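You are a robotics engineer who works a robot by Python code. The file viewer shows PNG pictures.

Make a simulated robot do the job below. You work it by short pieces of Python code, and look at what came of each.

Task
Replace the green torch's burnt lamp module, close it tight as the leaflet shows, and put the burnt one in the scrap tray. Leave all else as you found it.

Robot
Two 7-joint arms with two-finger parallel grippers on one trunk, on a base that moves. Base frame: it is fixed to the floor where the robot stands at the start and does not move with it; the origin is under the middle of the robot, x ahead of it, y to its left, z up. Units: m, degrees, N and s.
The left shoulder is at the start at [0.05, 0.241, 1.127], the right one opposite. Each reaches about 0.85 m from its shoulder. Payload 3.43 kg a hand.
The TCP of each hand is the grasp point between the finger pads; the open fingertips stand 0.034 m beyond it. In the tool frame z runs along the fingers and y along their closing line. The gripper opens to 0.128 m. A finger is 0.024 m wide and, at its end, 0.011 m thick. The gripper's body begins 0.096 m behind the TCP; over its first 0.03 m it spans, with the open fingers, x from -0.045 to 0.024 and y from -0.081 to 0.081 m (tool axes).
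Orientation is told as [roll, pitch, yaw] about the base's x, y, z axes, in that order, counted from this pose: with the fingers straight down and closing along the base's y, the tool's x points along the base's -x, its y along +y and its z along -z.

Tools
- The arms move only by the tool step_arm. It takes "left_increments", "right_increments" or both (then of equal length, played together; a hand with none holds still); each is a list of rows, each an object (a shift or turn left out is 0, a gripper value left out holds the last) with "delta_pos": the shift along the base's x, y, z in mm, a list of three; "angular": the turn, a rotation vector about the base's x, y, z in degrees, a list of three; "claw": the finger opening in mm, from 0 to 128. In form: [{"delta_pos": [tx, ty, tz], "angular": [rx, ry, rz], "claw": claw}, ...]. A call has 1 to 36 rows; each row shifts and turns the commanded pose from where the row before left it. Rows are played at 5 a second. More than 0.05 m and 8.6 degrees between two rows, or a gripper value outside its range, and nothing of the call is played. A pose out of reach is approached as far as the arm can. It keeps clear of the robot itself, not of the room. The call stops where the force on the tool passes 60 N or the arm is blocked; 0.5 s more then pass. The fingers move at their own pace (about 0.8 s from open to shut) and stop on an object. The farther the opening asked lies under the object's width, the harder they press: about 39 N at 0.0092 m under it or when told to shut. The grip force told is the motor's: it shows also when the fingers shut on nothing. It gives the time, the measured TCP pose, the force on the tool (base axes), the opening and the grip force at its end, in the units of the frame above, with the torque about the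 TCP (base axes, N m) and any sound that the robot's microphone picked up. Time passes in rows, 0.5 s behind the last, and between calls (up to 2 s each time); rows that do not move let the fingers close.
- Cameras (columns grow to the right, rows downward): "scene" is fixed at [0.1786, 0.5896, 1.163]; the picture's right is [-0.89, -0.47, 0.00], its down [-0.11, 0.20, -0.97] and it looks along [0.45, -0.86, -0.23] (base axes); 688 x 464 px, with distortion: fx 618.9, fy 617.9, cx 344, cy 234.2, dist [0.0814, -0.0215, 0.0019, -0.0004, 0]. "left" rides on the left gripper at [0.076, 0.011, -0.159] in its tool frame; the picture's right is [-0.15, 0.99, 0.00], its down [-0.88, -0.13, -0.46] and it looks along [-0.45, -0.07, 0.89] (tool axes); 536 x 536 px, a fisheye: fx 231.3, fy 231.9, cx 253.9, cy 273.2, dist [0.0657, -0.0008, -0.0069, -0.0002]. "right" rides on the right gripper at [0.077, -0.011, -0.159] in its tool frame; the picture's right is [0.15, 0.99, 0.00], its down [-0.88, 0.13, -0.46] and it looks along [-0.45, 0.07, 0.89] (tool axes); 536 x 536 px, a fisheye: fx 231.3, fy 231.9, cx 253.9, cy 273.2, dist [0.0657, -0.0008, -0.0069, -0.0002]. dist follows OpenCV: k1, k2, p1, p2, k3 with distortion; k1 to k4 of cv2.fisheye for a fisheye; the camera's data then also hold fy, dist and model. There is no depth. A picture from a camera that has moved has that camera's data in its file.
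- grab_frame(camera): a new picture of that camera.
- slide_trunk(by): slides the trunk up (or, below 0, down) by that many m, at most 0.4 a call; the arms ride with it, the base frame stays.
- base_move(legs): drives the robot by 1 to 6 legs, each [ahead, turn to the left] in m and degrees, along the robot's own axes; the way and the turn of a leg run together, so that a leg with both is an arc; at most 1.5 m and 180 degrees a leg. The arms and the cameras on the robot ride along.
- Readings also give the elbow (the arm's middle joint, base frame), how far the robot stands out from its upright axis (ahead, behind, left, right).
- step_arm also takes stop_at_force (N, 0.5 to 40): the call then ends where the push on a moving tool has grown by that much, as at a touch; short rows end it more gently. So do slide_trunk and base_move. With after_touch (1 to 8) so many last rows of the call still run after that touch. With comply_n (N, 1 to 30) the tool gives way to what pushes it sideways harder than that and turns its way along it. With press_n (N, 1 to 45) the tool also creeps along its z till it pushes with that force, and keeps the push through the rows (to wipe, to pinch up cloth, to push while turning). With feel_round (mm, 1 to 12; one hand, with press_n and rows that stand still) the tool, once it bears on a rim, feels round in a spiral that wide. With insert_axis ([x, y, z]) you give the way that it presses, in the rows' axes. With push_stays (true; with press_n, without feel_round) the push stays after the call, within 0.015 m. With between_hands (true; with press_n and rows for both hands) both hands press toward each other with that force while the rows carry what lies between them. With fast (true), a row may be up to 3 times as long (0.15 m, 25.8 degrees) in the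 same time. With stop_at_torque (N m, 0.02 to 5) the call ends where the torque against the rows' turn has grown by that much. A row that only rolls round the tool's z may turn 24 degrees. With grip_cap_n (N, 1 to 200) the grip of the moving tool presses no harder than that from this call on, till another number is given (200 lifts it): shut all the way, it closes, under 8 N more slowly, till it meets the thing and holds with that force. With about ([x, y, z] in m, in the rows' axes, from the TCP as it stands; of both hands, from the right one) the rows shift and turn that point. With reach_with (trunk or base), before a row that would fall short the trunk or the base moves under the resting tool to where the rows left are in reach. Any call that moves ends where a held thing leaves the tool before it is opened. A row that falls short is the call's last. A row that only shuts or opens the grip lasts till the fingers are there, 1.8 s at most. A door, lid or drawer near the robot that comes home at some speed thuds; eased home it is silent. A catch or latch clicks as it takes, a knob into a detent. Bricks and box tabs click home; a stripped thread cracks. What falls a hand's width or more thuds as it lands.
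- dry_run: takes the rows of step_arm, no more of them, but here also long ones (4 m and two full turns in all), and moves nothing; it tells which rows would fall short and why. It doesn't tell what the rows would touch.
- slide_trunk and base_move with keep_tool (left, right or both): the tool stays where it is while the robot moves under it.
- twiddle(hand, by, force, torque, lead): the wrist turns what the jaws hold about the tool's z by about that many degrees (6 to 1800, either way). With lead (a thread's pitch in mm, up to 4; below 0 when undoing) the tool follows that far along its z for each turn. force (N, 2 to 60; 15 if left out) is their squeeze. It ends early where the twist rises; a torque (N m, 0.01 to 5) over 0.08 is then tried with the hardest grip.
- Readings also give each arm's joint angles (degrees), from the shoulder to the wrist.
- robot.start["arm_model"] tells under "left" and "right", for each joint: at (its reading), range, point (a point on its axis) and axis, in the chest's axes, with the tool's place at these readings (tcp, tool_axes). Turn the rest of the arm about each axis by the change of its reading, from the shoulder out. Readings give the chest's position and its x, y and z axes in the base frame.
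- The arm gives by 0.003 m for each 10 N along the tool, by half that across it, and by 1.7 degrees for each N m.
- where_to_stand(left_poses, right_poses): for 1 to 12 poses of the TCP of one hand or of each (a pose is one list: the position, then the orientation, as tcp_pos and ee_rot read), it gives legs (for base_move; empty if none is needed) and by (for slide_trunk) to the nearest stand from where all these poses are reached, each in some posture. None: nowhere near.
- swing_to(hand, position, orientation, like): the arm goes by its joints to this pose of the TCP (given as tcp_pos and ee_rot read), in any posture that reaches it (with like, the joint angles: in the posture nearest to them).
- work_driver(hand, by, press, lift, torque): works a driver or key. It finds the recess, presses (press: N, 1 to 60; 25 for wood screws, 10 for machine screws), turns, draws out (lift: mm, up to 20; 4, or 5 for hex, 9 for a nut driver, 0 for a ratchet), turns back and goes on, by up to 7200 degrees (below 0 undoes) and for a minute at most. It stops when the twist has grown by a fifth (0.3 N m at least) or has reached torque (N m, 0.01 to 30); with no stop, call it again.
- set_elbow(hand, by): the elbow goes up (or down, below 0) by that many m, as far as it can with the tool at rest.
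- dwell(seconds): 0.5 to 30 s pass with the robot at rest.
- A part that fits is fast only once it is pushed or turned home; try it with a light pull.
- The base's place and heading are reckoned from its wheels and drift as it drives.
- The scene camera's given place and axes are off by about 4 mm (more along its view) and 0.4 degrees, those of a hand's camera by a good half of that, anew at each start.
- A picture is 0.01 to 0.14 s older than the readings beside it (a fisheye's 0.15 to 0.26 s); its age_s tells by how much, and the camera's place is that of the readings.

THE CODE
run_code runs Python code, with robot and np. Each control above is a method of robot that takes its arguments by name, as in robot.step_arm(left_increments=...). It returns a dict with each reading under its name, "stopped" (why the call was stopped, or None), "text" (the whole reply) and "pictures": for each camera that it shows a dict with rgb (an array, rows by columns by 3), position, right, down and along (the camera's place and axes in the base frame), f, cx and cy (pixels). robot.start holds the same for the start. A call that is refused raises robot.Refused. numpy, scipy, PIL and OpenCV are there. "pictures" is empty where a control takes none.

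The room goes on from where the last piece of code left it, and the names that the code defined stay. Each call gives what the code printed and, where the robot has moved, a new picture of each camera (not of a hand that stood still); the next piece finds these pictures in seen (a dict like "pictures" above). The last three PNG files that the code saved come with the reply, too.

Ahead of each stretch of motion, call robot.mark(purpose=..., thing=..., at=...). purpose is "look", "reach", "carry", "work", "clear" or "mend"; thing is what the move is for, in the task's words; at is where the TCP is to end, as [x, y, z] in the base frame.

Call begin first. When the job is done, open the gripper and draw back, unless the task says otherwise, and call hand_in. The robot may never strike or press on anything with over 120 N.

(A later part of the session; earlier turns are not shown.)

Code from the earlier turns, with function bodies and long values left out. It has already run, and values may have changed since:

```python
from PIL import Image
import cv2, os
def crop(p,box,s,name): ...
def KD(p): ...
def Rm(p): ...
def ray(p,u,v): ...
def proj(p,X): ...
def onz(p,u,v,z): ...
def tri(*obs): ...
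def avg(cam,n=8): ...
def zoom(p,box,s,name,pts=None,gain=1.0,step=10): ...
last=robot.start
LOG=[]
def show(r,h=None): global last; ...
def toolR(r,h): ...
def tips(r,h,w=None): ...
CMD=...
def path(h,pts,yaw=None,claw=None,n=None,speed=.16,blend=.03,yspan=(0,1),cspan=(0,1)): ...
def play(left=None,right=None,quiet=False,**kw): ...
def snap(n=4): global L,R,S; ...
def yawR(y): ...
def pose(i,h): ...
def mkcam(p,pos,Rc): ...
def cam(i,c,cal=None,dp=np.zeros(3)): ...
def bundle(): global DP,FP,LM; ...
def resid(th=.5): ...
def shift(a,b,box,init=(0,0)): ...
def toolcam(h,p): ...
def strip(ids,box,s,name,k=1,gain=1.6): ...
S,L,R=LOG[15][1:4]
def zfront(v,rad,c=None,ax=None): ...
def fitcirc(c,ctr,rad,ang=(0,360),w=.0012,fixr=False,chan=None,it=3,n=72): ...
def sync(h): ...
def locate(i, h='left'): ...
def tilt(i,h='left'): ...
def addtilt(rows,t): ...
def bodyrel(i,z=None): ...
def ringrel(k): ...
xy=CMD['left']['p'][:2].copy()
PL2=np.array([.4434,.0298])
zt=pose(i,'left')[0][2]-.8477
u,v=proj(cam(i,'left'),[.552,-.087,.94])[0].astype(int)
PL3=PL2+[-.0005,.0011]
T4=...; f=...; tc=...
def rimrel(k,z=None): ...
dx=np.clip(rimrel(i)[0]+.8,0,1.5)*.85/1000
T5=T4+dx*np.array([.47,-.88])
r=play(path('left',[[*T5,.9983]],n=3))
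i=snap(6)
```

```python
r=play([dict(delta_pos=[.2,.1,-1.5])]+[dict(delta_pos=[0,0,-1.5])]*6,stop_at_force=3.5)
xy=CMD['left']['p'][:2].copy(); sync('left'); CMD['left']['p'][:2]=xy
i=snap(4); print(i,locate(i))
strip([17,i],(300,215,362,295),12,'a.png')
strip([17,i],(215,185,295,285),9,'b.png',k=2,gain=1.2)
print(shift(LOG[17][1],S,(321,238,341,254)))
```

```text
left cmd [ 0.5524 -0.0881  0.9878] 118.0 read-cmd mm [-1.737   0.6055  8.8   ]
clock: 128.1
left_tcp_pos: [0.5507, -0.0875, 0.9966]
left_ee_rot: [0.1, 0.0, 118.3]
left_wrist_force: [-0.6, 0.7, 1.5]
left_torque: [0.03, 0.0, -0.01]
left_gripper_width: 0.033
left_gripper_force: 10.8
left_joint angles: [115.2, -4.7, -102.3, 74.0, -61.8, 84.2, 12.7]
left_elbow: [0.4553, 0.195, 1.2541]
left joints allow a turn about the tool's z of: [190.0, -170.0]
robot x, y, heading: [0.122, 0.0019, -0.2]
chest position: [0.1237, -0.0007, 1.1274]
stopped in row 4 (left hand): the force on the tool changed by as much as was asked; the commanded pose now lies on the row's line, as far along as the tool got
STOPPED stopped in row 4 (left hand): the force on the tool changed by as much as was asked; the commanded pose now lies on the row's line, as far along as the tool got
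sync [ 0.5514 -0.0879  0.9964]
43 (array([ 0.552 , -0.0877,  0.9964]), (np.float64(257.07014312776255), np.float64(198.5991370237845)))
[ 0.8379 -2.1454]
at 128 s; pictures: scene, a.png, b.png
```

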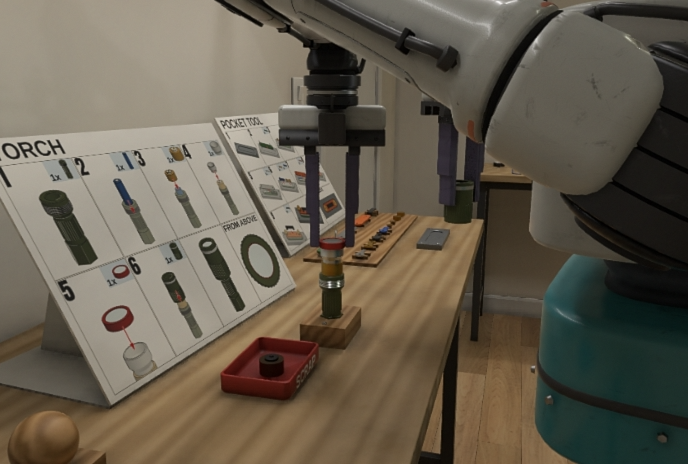

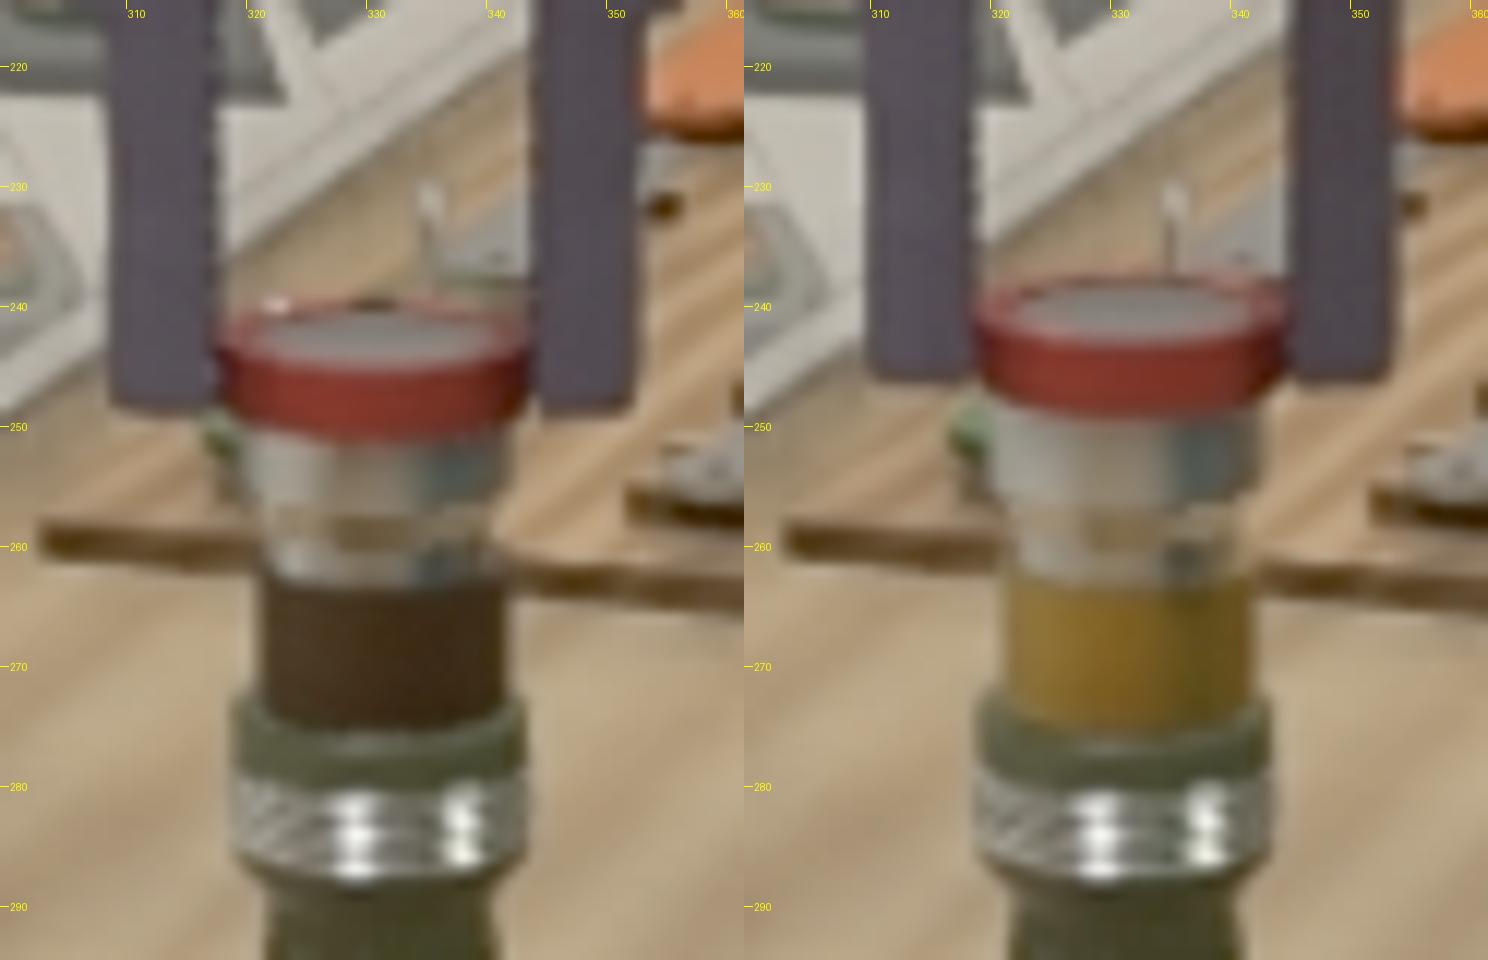

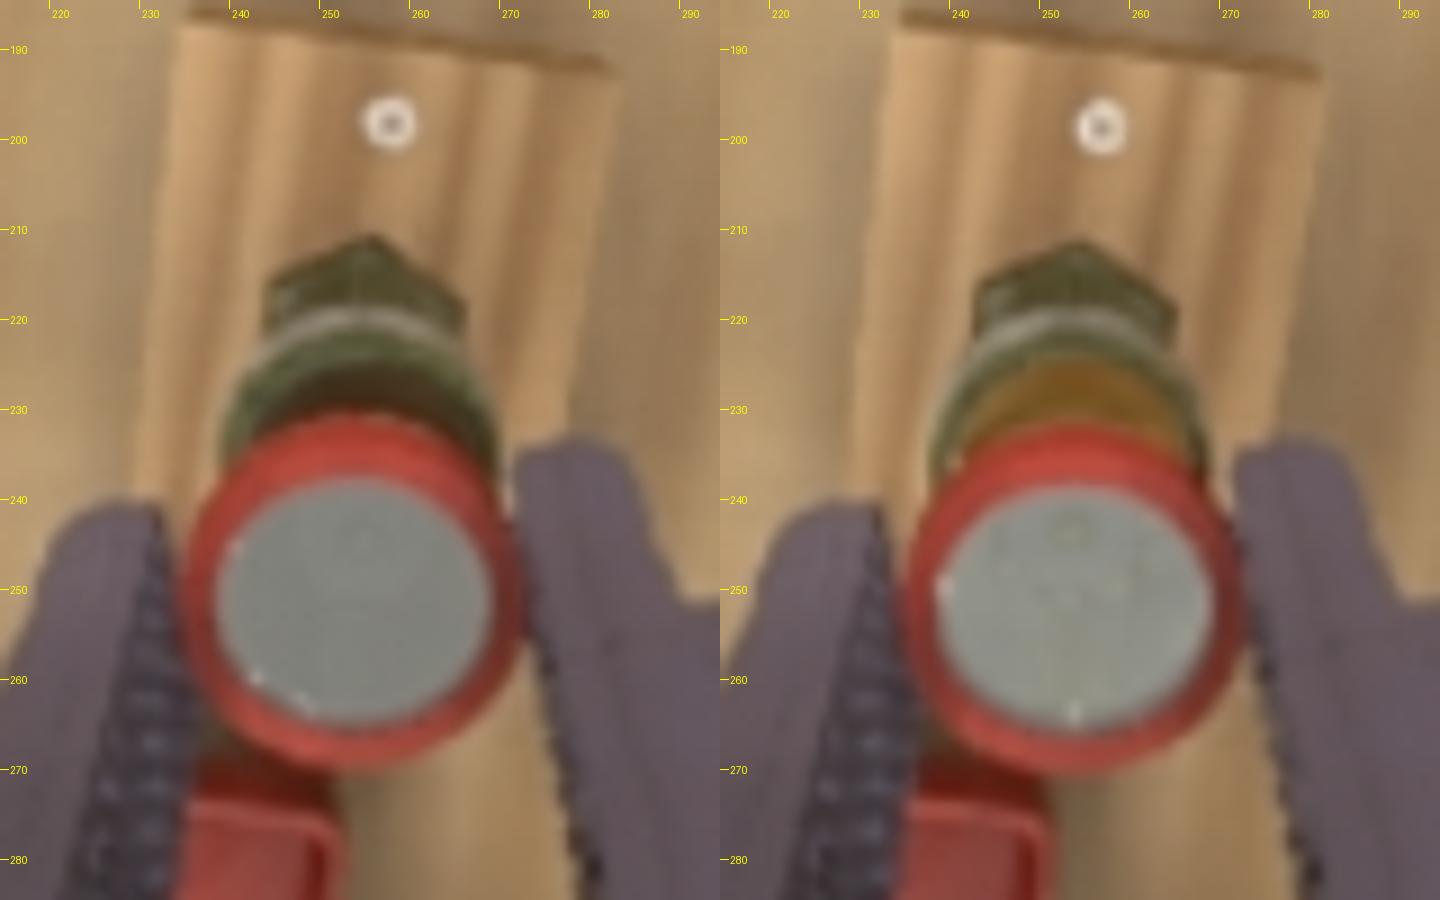

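```python
for k in(16,18,21,38,41,42,43): print(k,'refl',shift(LOG[17][1],LOG[k][1],(319,252,345,257)), shift(LOG[17][1],LOG[k][1],(339,251,346,256)))
print('lens16',shift(LOG[17][1],LOG[16][1],(321,238,341,254)))
for k in(16,17,41,42,43):
    a=LOG[k][1]['rgb'].astype(float)[228:254,312:352]; w=np.clip((a[...,0]-1.35*a[...,1])/(a[...,0]+5),0,.2); print(k,312+(w.sum(0)*np.arange(40)).sum()/w.sum())
strip([17,41,43],(400,245,445,295),12,'a.png',k=3,gain=1.4)
ims=[]
for k in(17,42,43):
    a=LOG[k][2]['rgb'][228:274,231:277].astype(float); m=np.median(a[16:30,16:30],(0,1)); a=np.clip((a-m)*7+128,0,255).astype(np.uint8); ims.append(cv2.resize(a,None,fx=12,fy=12,interpolation=cv2.INTER_CUBIC))
Image.fromarray(np.hstack(ims)).save('b.png')
for k in(17,18,20,40,41,43):
    t=toolcam('left',LOG[k][2]); print(k,fitcirc(t,[0,0,.0272],.0132,chan=[1,-.5,-.5])[0]*1000,fitcirc(t,[0,0,.0352],.0165,ang=(-50,50),chan=[-1,1.3,0],fixr=True)[0]*1000,fitcirc(t,[0,0,.0272],.0165,ang=(150,200),chan=[-1,1.3,0],fixr=True)[0]*1000)
```

```text
16 refl [0.054  0.0668] [0.1113 0.0463]
18 refl [0.2508 0.1084] [-0.1461  0.3727]
21 refl [0.2547 0.1147] [-0.1368  0.3511]
38 refl [0.2092 4.0006] [ 2.0731 -1.1626]
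41 refl [0.6532 0.0272] [ 0.4724 -0.02  ]
42 refl [ 0.6438 -0.0589] [ 0.5218 -0.0998]
43 refl [ 0.5745 -0.0265] [ 0.5157 -0.1396]
lens16 [-0.0833  0.0022]
16 331.77590623575725
17 330.90980642240083
41 331.40491985756506
42 331.57135983168774
43 331.98491354674326
17 [-0.1228  0.1762 27.2   ] [ 0.0927  0.041  35.2   ] [-0.773  -0.0072 27.2   ]
18 [-0.11    0.1887 27.2   ] [ 0.1953  0.4716 35.2   ] [-0.8243 -0.1704 27.2   ]
20 [-0.0475  0.1809 27.2   ] [-0.1289  0.0487 35.2   ] [-0.6747  0.2507 27.2   ]
40 [-0.7427  0.1972 27.2   ] [-0.7499  0.2088 35.2   ] [-1.3789  0.1988 27.2   ]
41 [-0.7748  0.2162 27.2   ] [-0.6576  0.1776 35.2   ] [-1.3195  0.0792 27.2   ]
43 [-0.7734  0.199  27.2   ] [-0.547   0.1045 35.2   ] [-1.3388  0.1618 27.2   ]
at 128 s; pictures: a.png, b.png
```

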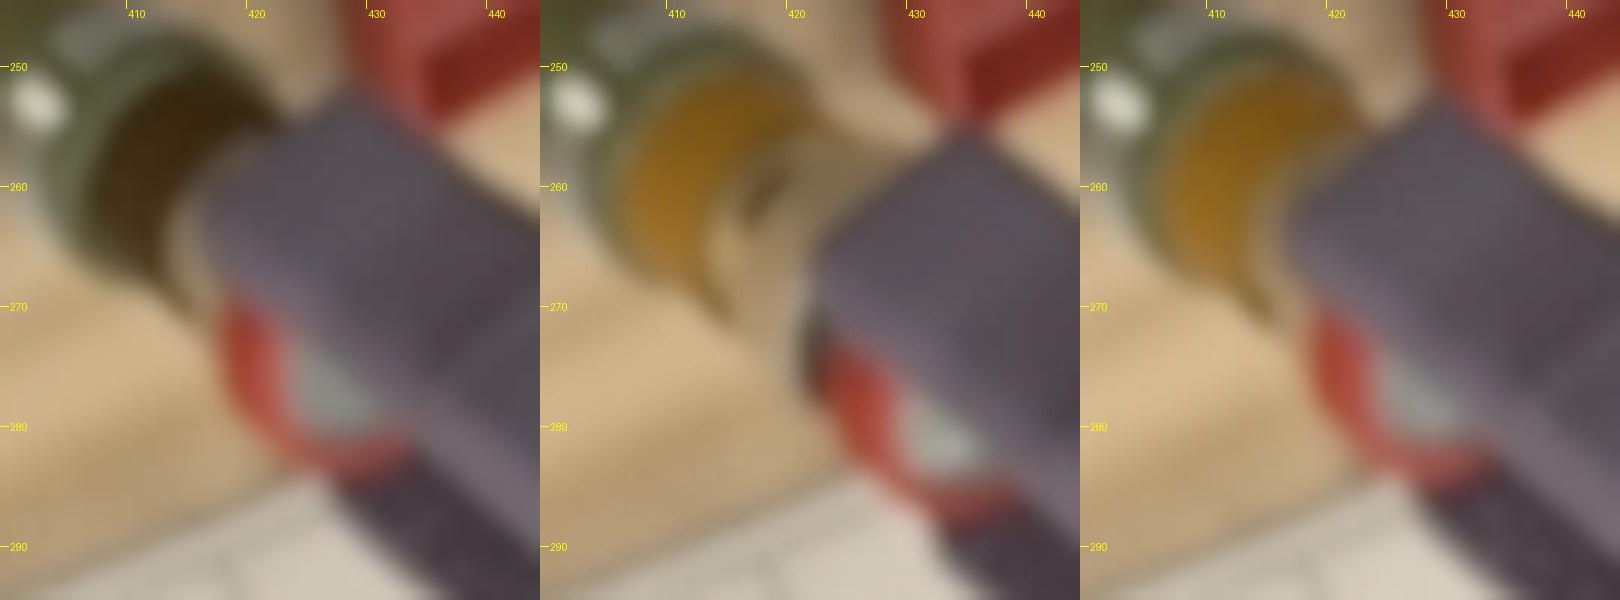

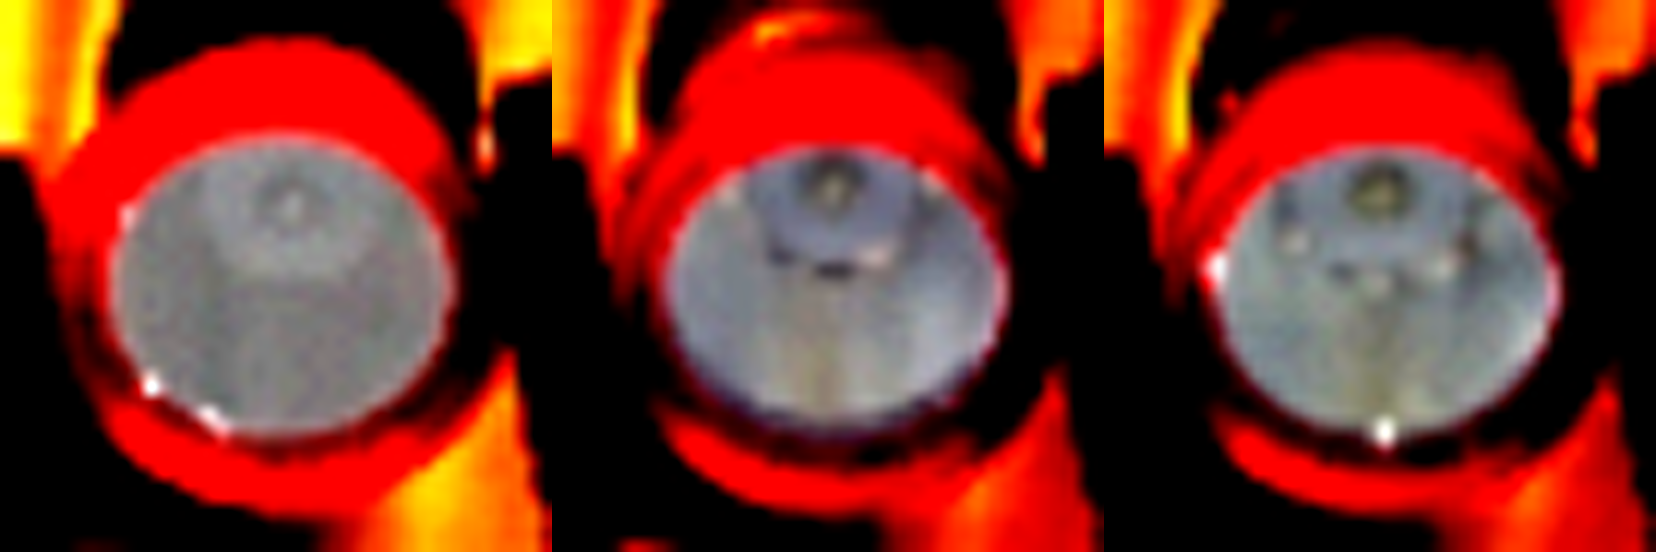

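```python
robot.mark(purpose='work',thing="torch's lens",at=[*CMD['left']['p'][:2],.9935])
r=play([dict(delta_pos=[0,0,-.9]),dict(delta_pos=[0,0,-.9]),{},{}])
def ft(h,n=3):
    global last
    rs=[last]+[robot.dwell(seconds=.5) for k in range(n)]; last=rs[-1]
    F=np.array([q[h+'_wrist_force'] for q in rs]); M=np.array([q[h+'_torque'] for q in rs]); print(F,M,[q.get(h+'_mean force') for q in rs],F.mean(0),M.mean(0),sep='\n')
ft('left')
i=snap(4); print(i,locate(i))
strip([17,43,i],(305,225,357,295),11,'a.png')
```

```text
left cmd [ 0.5524 -0.0881  0.9946] 118.0 read-cmd mm [-1.537   0.3055  1.5911]
clock: 128.9
left_tcp_pos: [0.5509, -0.0878, 0.9962]
left_ee_rot: [0.1, -0.1, 118.3]
left_wrist_force: [0.0, -0.3, 2.7]
left_mean force: [0.01, 1.33, 3.54]
left_torque: [0.07, 0.03, 0.02]
left_gripper_width: 0.033
left_gripper_force: 10.9
left_joint angles: [115.1, -4.8, -102.4, 73.8, -61.8, 84.2, 12.7]
left_elbow: [0.455, 0.194, 1.255]
left joints allow a turn about the tool's z of: [190.0, -170.0]
robot x, y, heading: [0.122, 0.0019, -0.2]
chest position: [0.1235, -0.0007, 1.1274]
[[ 0.  -0.3  2.7]
 [ 0.3 -0.1  0.5]
 [ 0.  -0.1  0. ]
 [-0.3  1.1 -0.2]]
[[ 0.07  0.03  0.02]
 [-0.03  0.   -0.01]
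 [ 0.03 -0.02  0.03]
 [-0.01  0.01  0.03]]
[[0.01, 1.33, 3.54], [0.09, 0.32, 0.66], [-0.33, -0.12, 0.17], [0.38, 0.03, 0.16]]
[0.   0.15 0.75]
[0.015  0.005  0.0175]
44 (array([ 0.5525, -0.0882,  0.9943]), (np.float64(257.28210354667755), np.float64(199.5041785568691)))
at 130 s; pictures: scene, a.png
```

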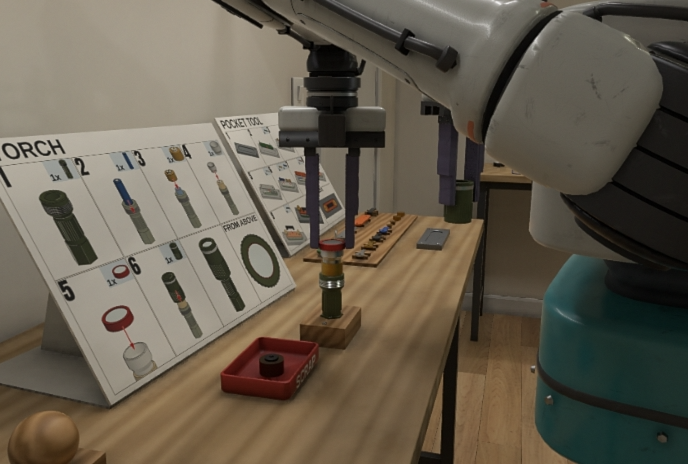

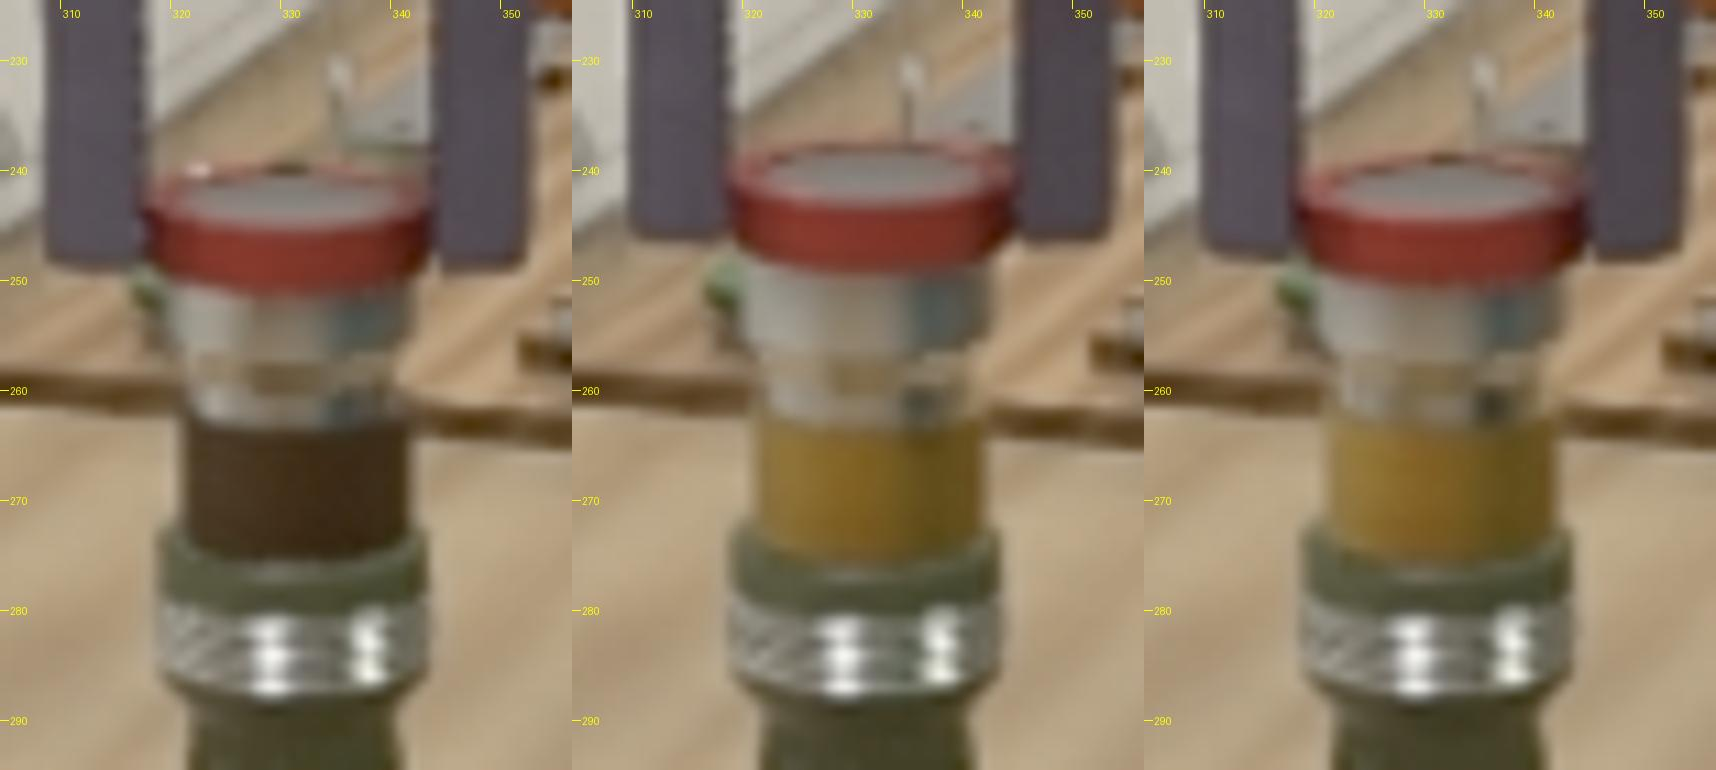

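```python
r=play([dict(delta_pos=[0,0,-1.2])]*5,stop_at_force=4)
xy=CMD['left']['p'][:2].copy(); sync('left'); CMD['left']['p'][:2]=xy
i=snap(4); print(i,locate(i))
strip([17,44,i],(305,225,357,295),11,'a.png')
strip([17,i],(215,185,295,285),9,'b.png',k=2,gain=1.2)
print(shift(LOG[17][1],S,(321,238,341,254)))
t=toolcam('left',L); print(fitcirc(t,[0,0,.0272],.0132,chan=[1,-.5,-.5])[0]*1000,fitcirc(t,[0,0,.0352],.0165,ang=(-50,50),chan=[-1,1.3,0],fixr=True)[0]*1000,fitcirc(t,[0,0,.0272],.0165,ang=(150,200),chan=[-1,1.3,0],fixr=True)[0]*1000)
```

```text
left cmd [ 0.5524 -0.0881  0.9886] 118.0 read-cmd mm [ 0.163  -0.2945  4.9911]
clock: 131.7
left_tcp_pos: [0.5526, -0.0884, 0.9936]
left_ee_rot: [0.1, 0.0, 118.3]
left_wrist_force: [0.2, -0.1, 0.0]
left_torque: [-0.02, -0.01, 0.05]
left_gripper_width: 0.033
left_gripper_force: 10.8
left_joint angles: [114.9, -4.8, -102.5, 73.9, -62.0, 83.9, 12.7]
left_elbow: [0.4563, 0.1962, 1.2518]
left joints allow a turn about the tool's z of: [190.0, -170.0]
robot x, y, heading: [0.122, 0.0019, -0.2]
chest position: [0.1237, -0.0007, 1.1274]
stopped in row 4 (left hand): the force on the tool changed by as much as was asked; the commanded pose now lies on the row's line, as far along as the tool got
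STOPPED stopped in row 4 (left hand): the force on the tool changed by as much as was asked; the commanded pose now lies on the row's line, as far along as the tool got
sync [ 0.5525 -0.0887  0.9943]
45 (array([ 0.5527, -0.0882,  0.9942]), (np.float64(257.44260094501726), np.float64(199.5195983676976)))
[ 0.1735 -0.1664]
[-0.8054  0.2298 27.2   ] [-0.5031  0.2188 35.2   ] [-1.3501  0.1706 27.2   ]
at 132 s; pictures: scene, a.png, b.png
```

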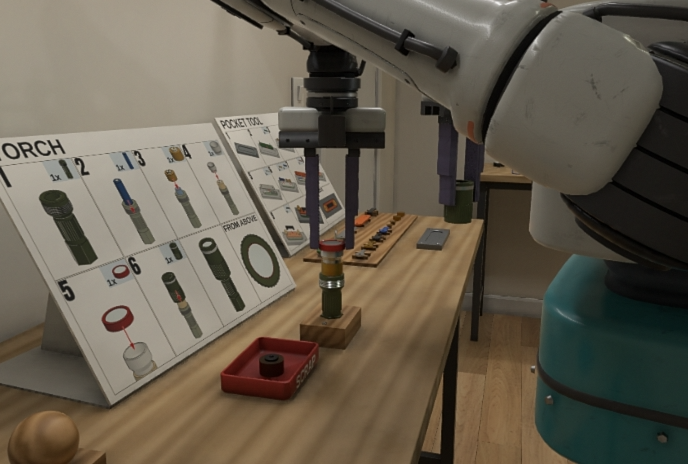

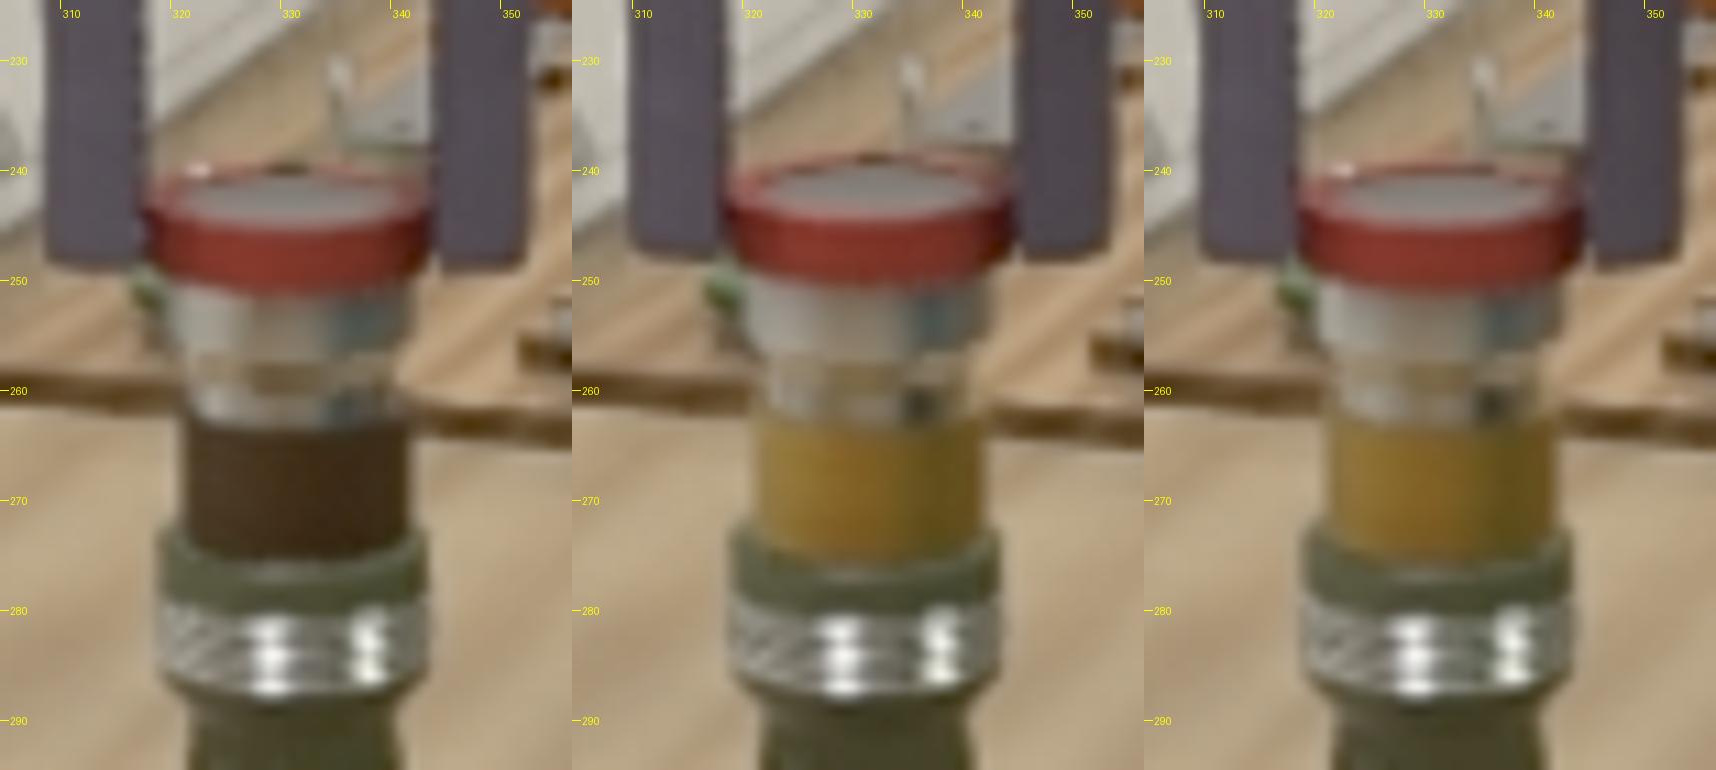

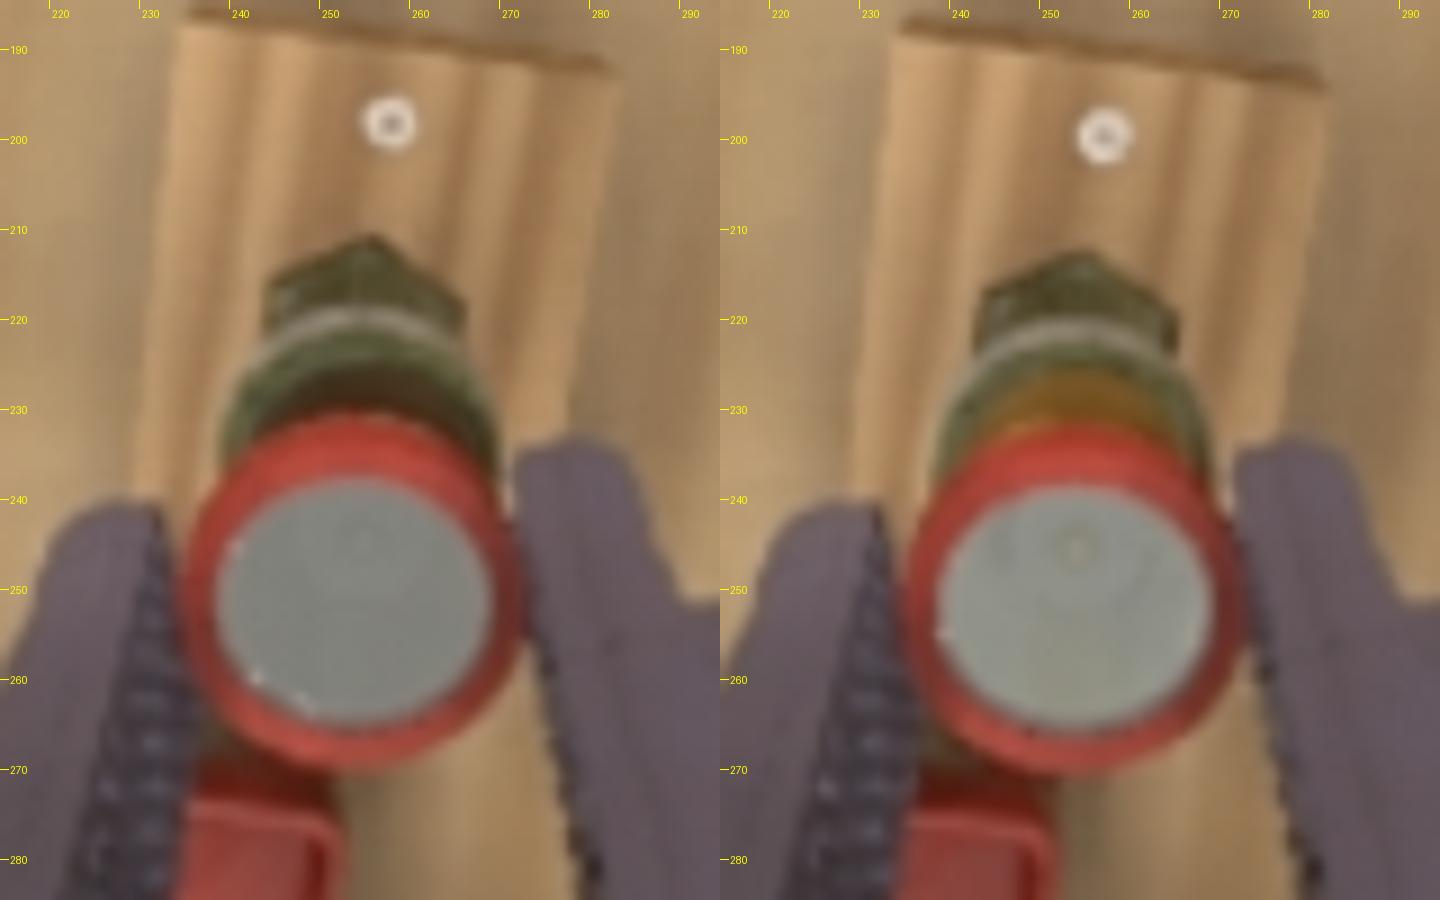

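```python
xy=CMD['left']['p'][:2].copy()
robot.mark(purpose='clear',thing="torch's lens",at=[.53,.17,1.09])
r=play([dict(claw=46)])
ll=path('left',[[*xy,1.04],[.53,.17,1.09]],claw=60,n=11,blend=.025,cspan=(.2,.8))
H0=np.array([.5504,-.0872])
rr=[{}]*3+path('right',[[*H0,1.066],[*H0,1.043]],yaw=40,n=13,blend=.03,yspan=(0,.9))
d=robot.dry_run(left_increments=ll+[{}]*5,right_increments=rr); print(d['text'])
if 'every row' in d['text']:
    robot.mark(purpose='carry',thing="green torch's head",at=[*H0,.979])
    r=play(ll,rr)
    i=snap(6); print(i,tilt(i,'right'),tilt(15,'right'),tilt(14,'right'))
    for k in(14,15,i): print(k,locate(k,'right'))
    strip([15,i],(300,205,362,295),12,'a.png')
    strip([15,i],(215,185,295,285),9,'b.png',k=3,gain=1.3)
    strip([15,i],(275,0,345,80),11,'c.png',k=2,gain=1.3)
```

```text
left cmd [ 0.5524 -0.0881  0.9943] 118.0 read-cmd mm [ 0.163  -2.0945  0.1411]
clock: 132.4
left_tcp_pos: [0.5526, -0.0902, 0.9944]
left_ee_rot: [0.1, 0.0, 118.3]
left_wrist_force: [-0.7, -0.1, -0.1]
left_mean force: [0.01, 0.18, 0.09]
left_torque: [-0.04, 0.0, -0.01]
left_gripper_width: 0.0461
left_gripper_force: 0.0
left_joint angles: [114.9, -4.8, -102.5, 73.9, -62.0, 84.0, 12.7]
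left_elbow: [0.4563, 0.1962, 1.2518]
left joints allow a turn about the tool's z of: [190.0, -170.0]
robot x, y, heading: [0.122, 0.0019, -0.2]
chest position: [0.1237, -0.0007, 1.1274]
every row is in reach
left cmd [0.53 0.17 1.09] 118.0 read-cmd mm [-0.9  0.3 -0.5]
right cmd [ 0.5504 -0.0872  1.043 ] 40.0 read-cmd mm [ 0.6  1.2 -1.2]
clock: 136.2
left_tcp_pos: [0.5291, 0.1703, 1.0895]
left_ee_rot: [-0.2, -0.2, 118.1]
left_wrist_force: [0.1, 0.5, 0.2]
left_torque: [0.0, -0.02, -0.03]
left_gripper_width: 0.06
left_gripper_force: 0.1
left_joint angles: [126.9, 39.8, -99.8, 102.8, -59.5, 97.9, 0.8]
left_elbow: [0.3774, 0.4233, 1.2751]
right_tcp_pos: [0.551, -0.086, 1.0418]
right_ee_rot: [-0.2, -0.4, 40.3]
right_wrist_force: [0.0, 0.2, -0.8]
right_torque: [0.04, 0.04, -0.04]
right_gripper_width: 0.0411
right_gripper_force: 39.1
right_joint angles: [108.3, 26.4, -85.6, 97.1, -72.2, 100.0, -147.5]
right_elbow: [0.4457, -0.3621, 1.2188]
left joints allow a turn about the tool's z of: [180.0, -190.0]
right joints allow a turn about the tool's z of: [350.0, -20.0]
robot x, y, heading: [0.122, 0.0019, -0.2]
chest position: [0.1237, -0.0007, 1.1277]
46 [-0.0455  0.3976  0.    ] [-0.1111 -0.1073 -0.    ] [-0.252  -0.0888 -0.    ]
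14 (array([ 0.5517, -0.0879,  0.9823]), (np.float64(230.00045904315004), np.float64(211.91517902682853)))
15 (array([ 0.5511, -0.088 ,  1.0416]), (np.float64(233.74269436668135), np.float64(203.39850694956044)))
46 (array([ 0.5518, -0.087 ,  1.0419]), (np.float64(234.5112651646447), np.float64(201.95775563258232)))
at 136 s; pictures: scene, right, left, a.png, b.png, c.png
```

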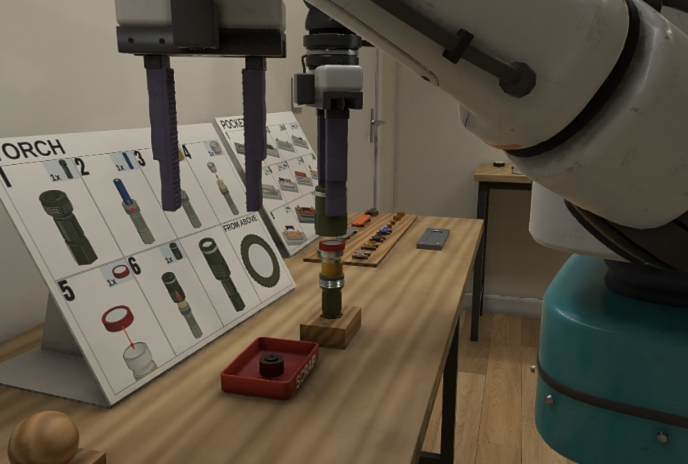

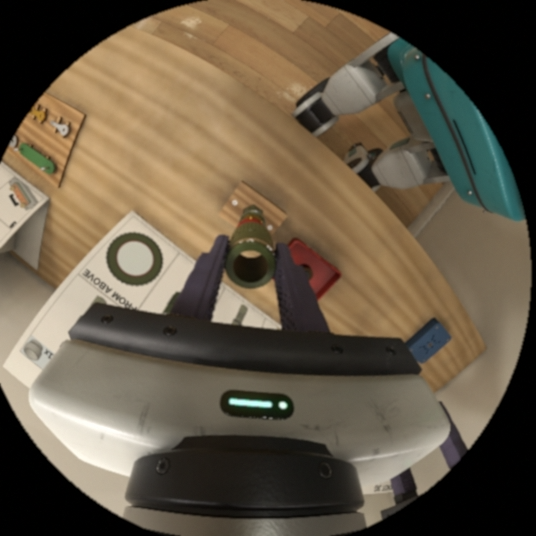

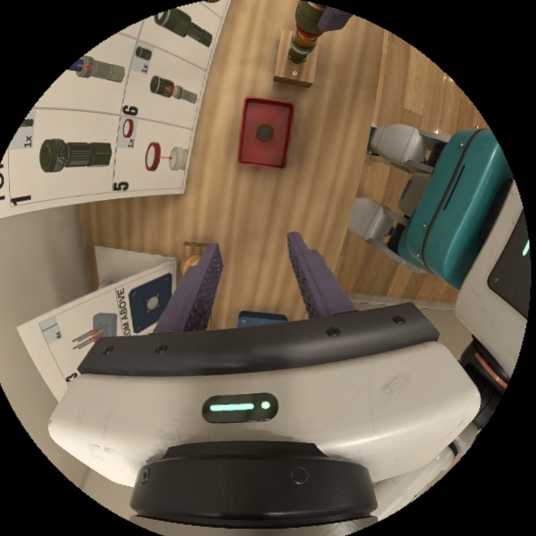

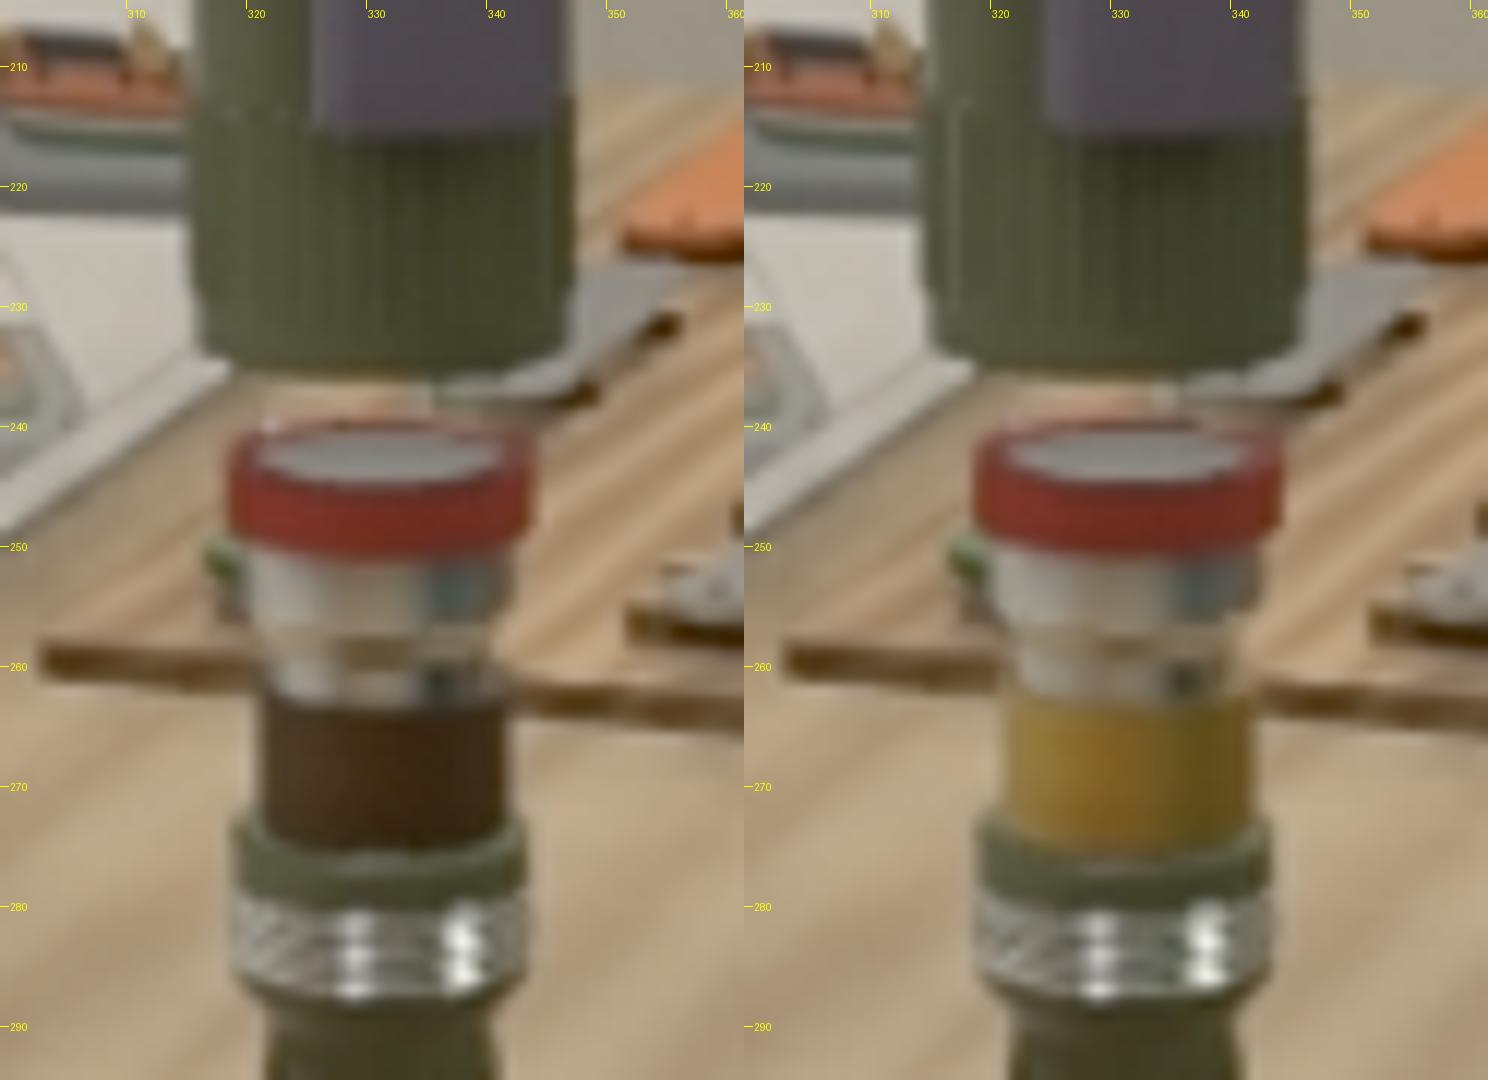

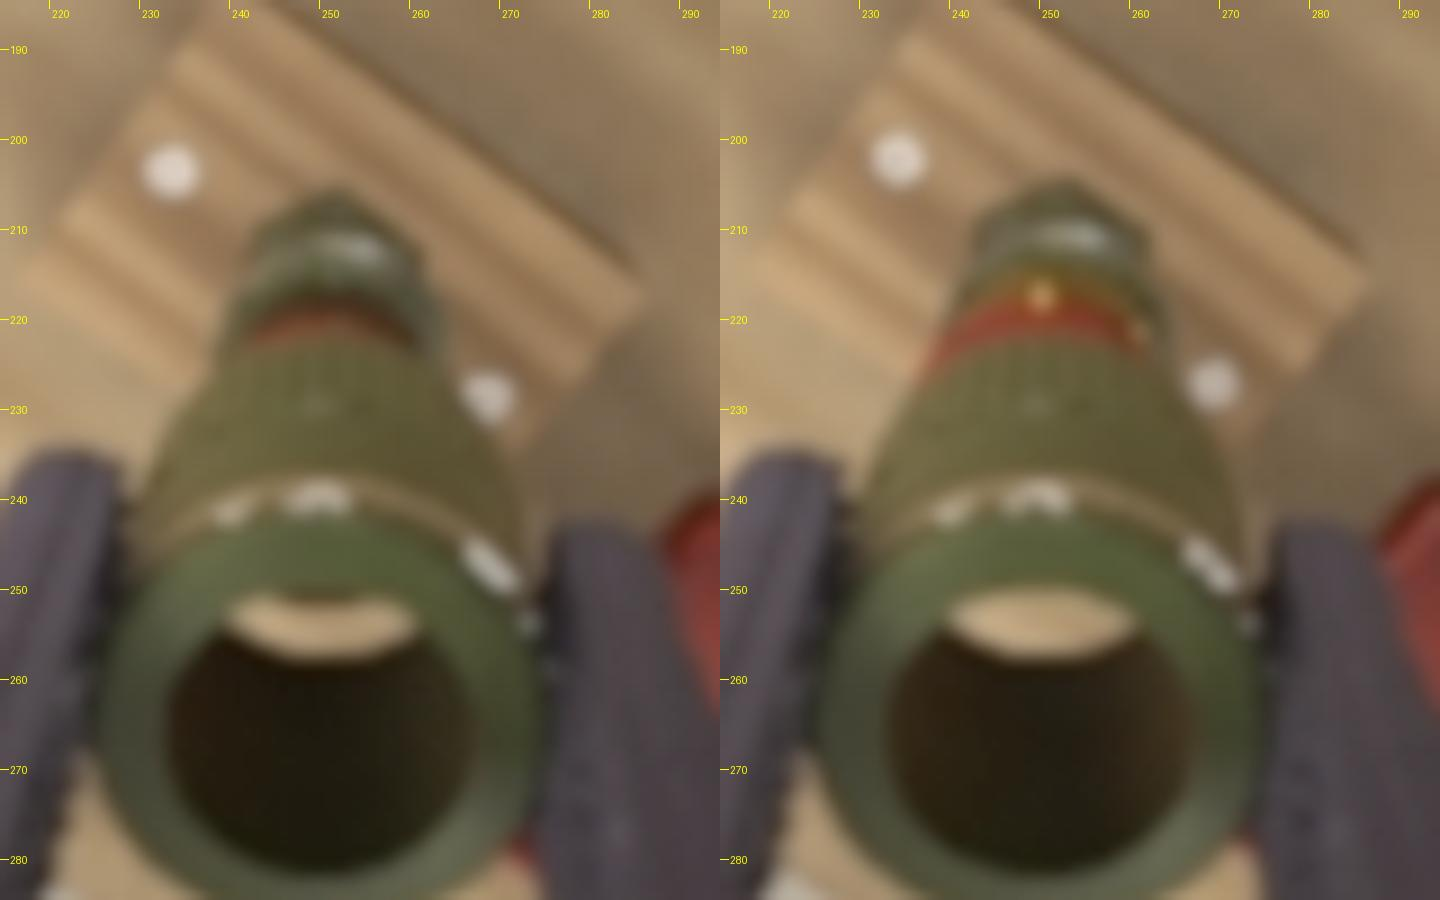

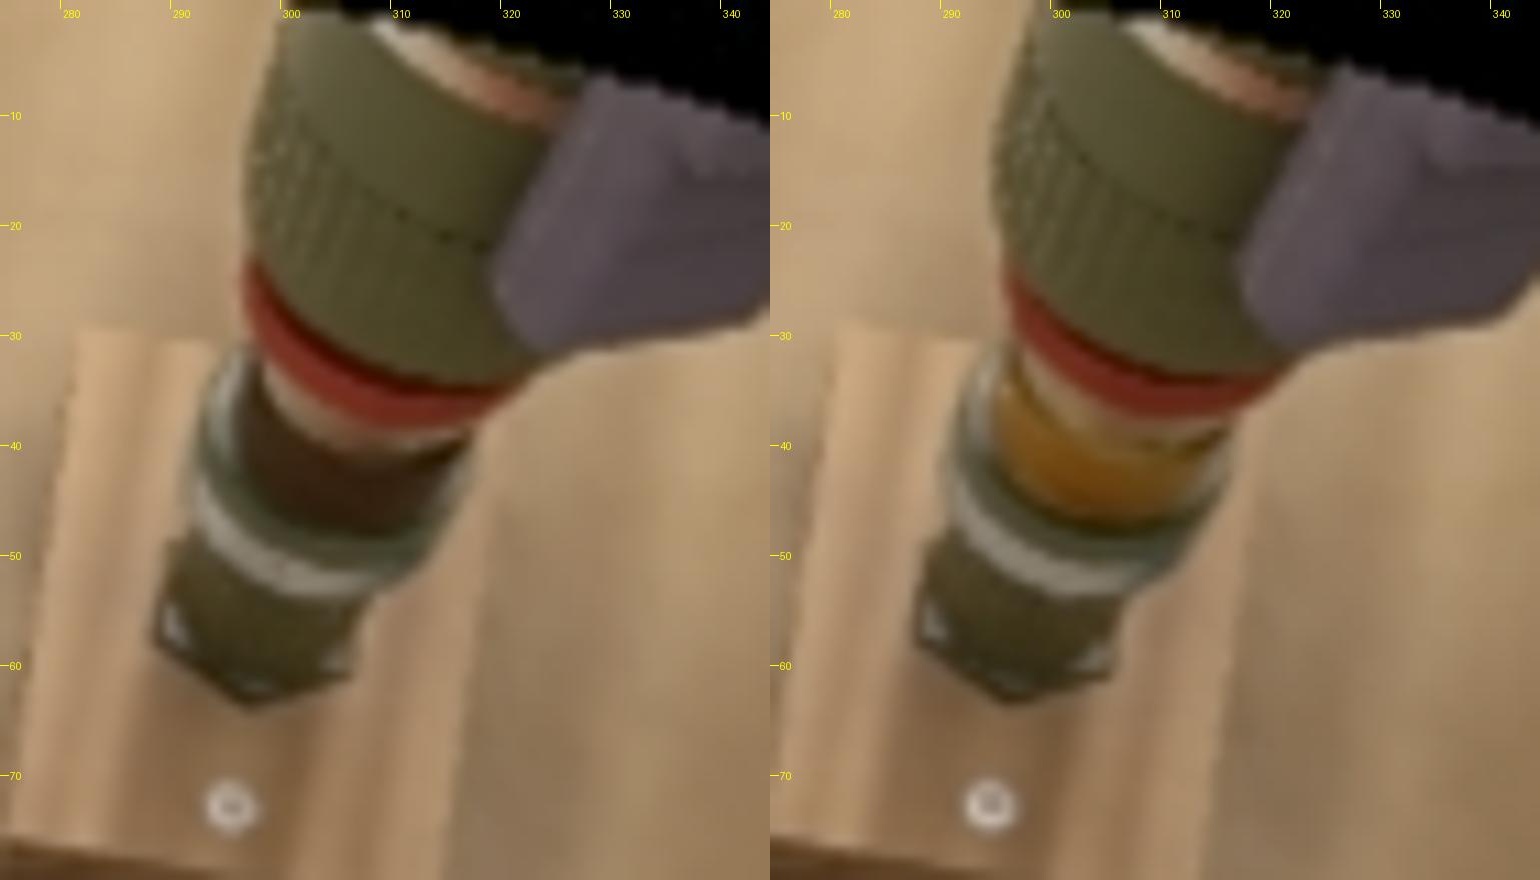

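```python
H1=H0+[-.0007,-.0011]
r=play(right=path('right',[[*H1,1.033]],n=3))
i=snap(6); print(i,tilt(i,'right'))
def headbot(k): return locate(k,'right')[0]+pose(k,'right')[1]@[0,0,.062]
for k in(14,15,46,i): print(k,headbot(k))
strip([46,i],(300,205,362,295),12,'a.png')
strip([46,i],(215,185,295,285),9,'b.png',k=3,gain=1.3)
```

```text
right cmd [ 0.5497 -0.0883  1.033 ] 40.0 read-cmd mm [ 2.1 -0.3 -1.1]
clock: 137.2
right_tcp_pos: [0.5518, -0.0886, 1.0319]
right_ee_rot: [-0.2, -0.4, 40.3]
right_wrist_force: [0.6, 0.3, -0.5]
right_torque: [-0.01, 0.01, 0.03]
right_gripper_width: 0.0411
right_gripper_force: 39.2
right_joint angles: [107.3, 27.1, -86.0, 98.3, -73.1, 99.1, -147.3]
right_elbow: [0.4453, -0.3644, 1.2105]
right joints allow a turn about the tool's z of: [350.0, -20.0]
robot x, y, heading: [0.122, 0.0019, -0.2]
chest position: [0.1237, -0.0007, 1.1277]
47 [-0.147   0.3253  0.    ]
14 [ 0.5516 -0.0876  0.9203]
15 [ 0.551  -0.0879  0.9796]
46 [ 0.5522 -0.087   0.9799]
47 [ 0.5517 -0.0891  0.9704]
at 137 s; pictures: scene, right, a.png, b.png
```

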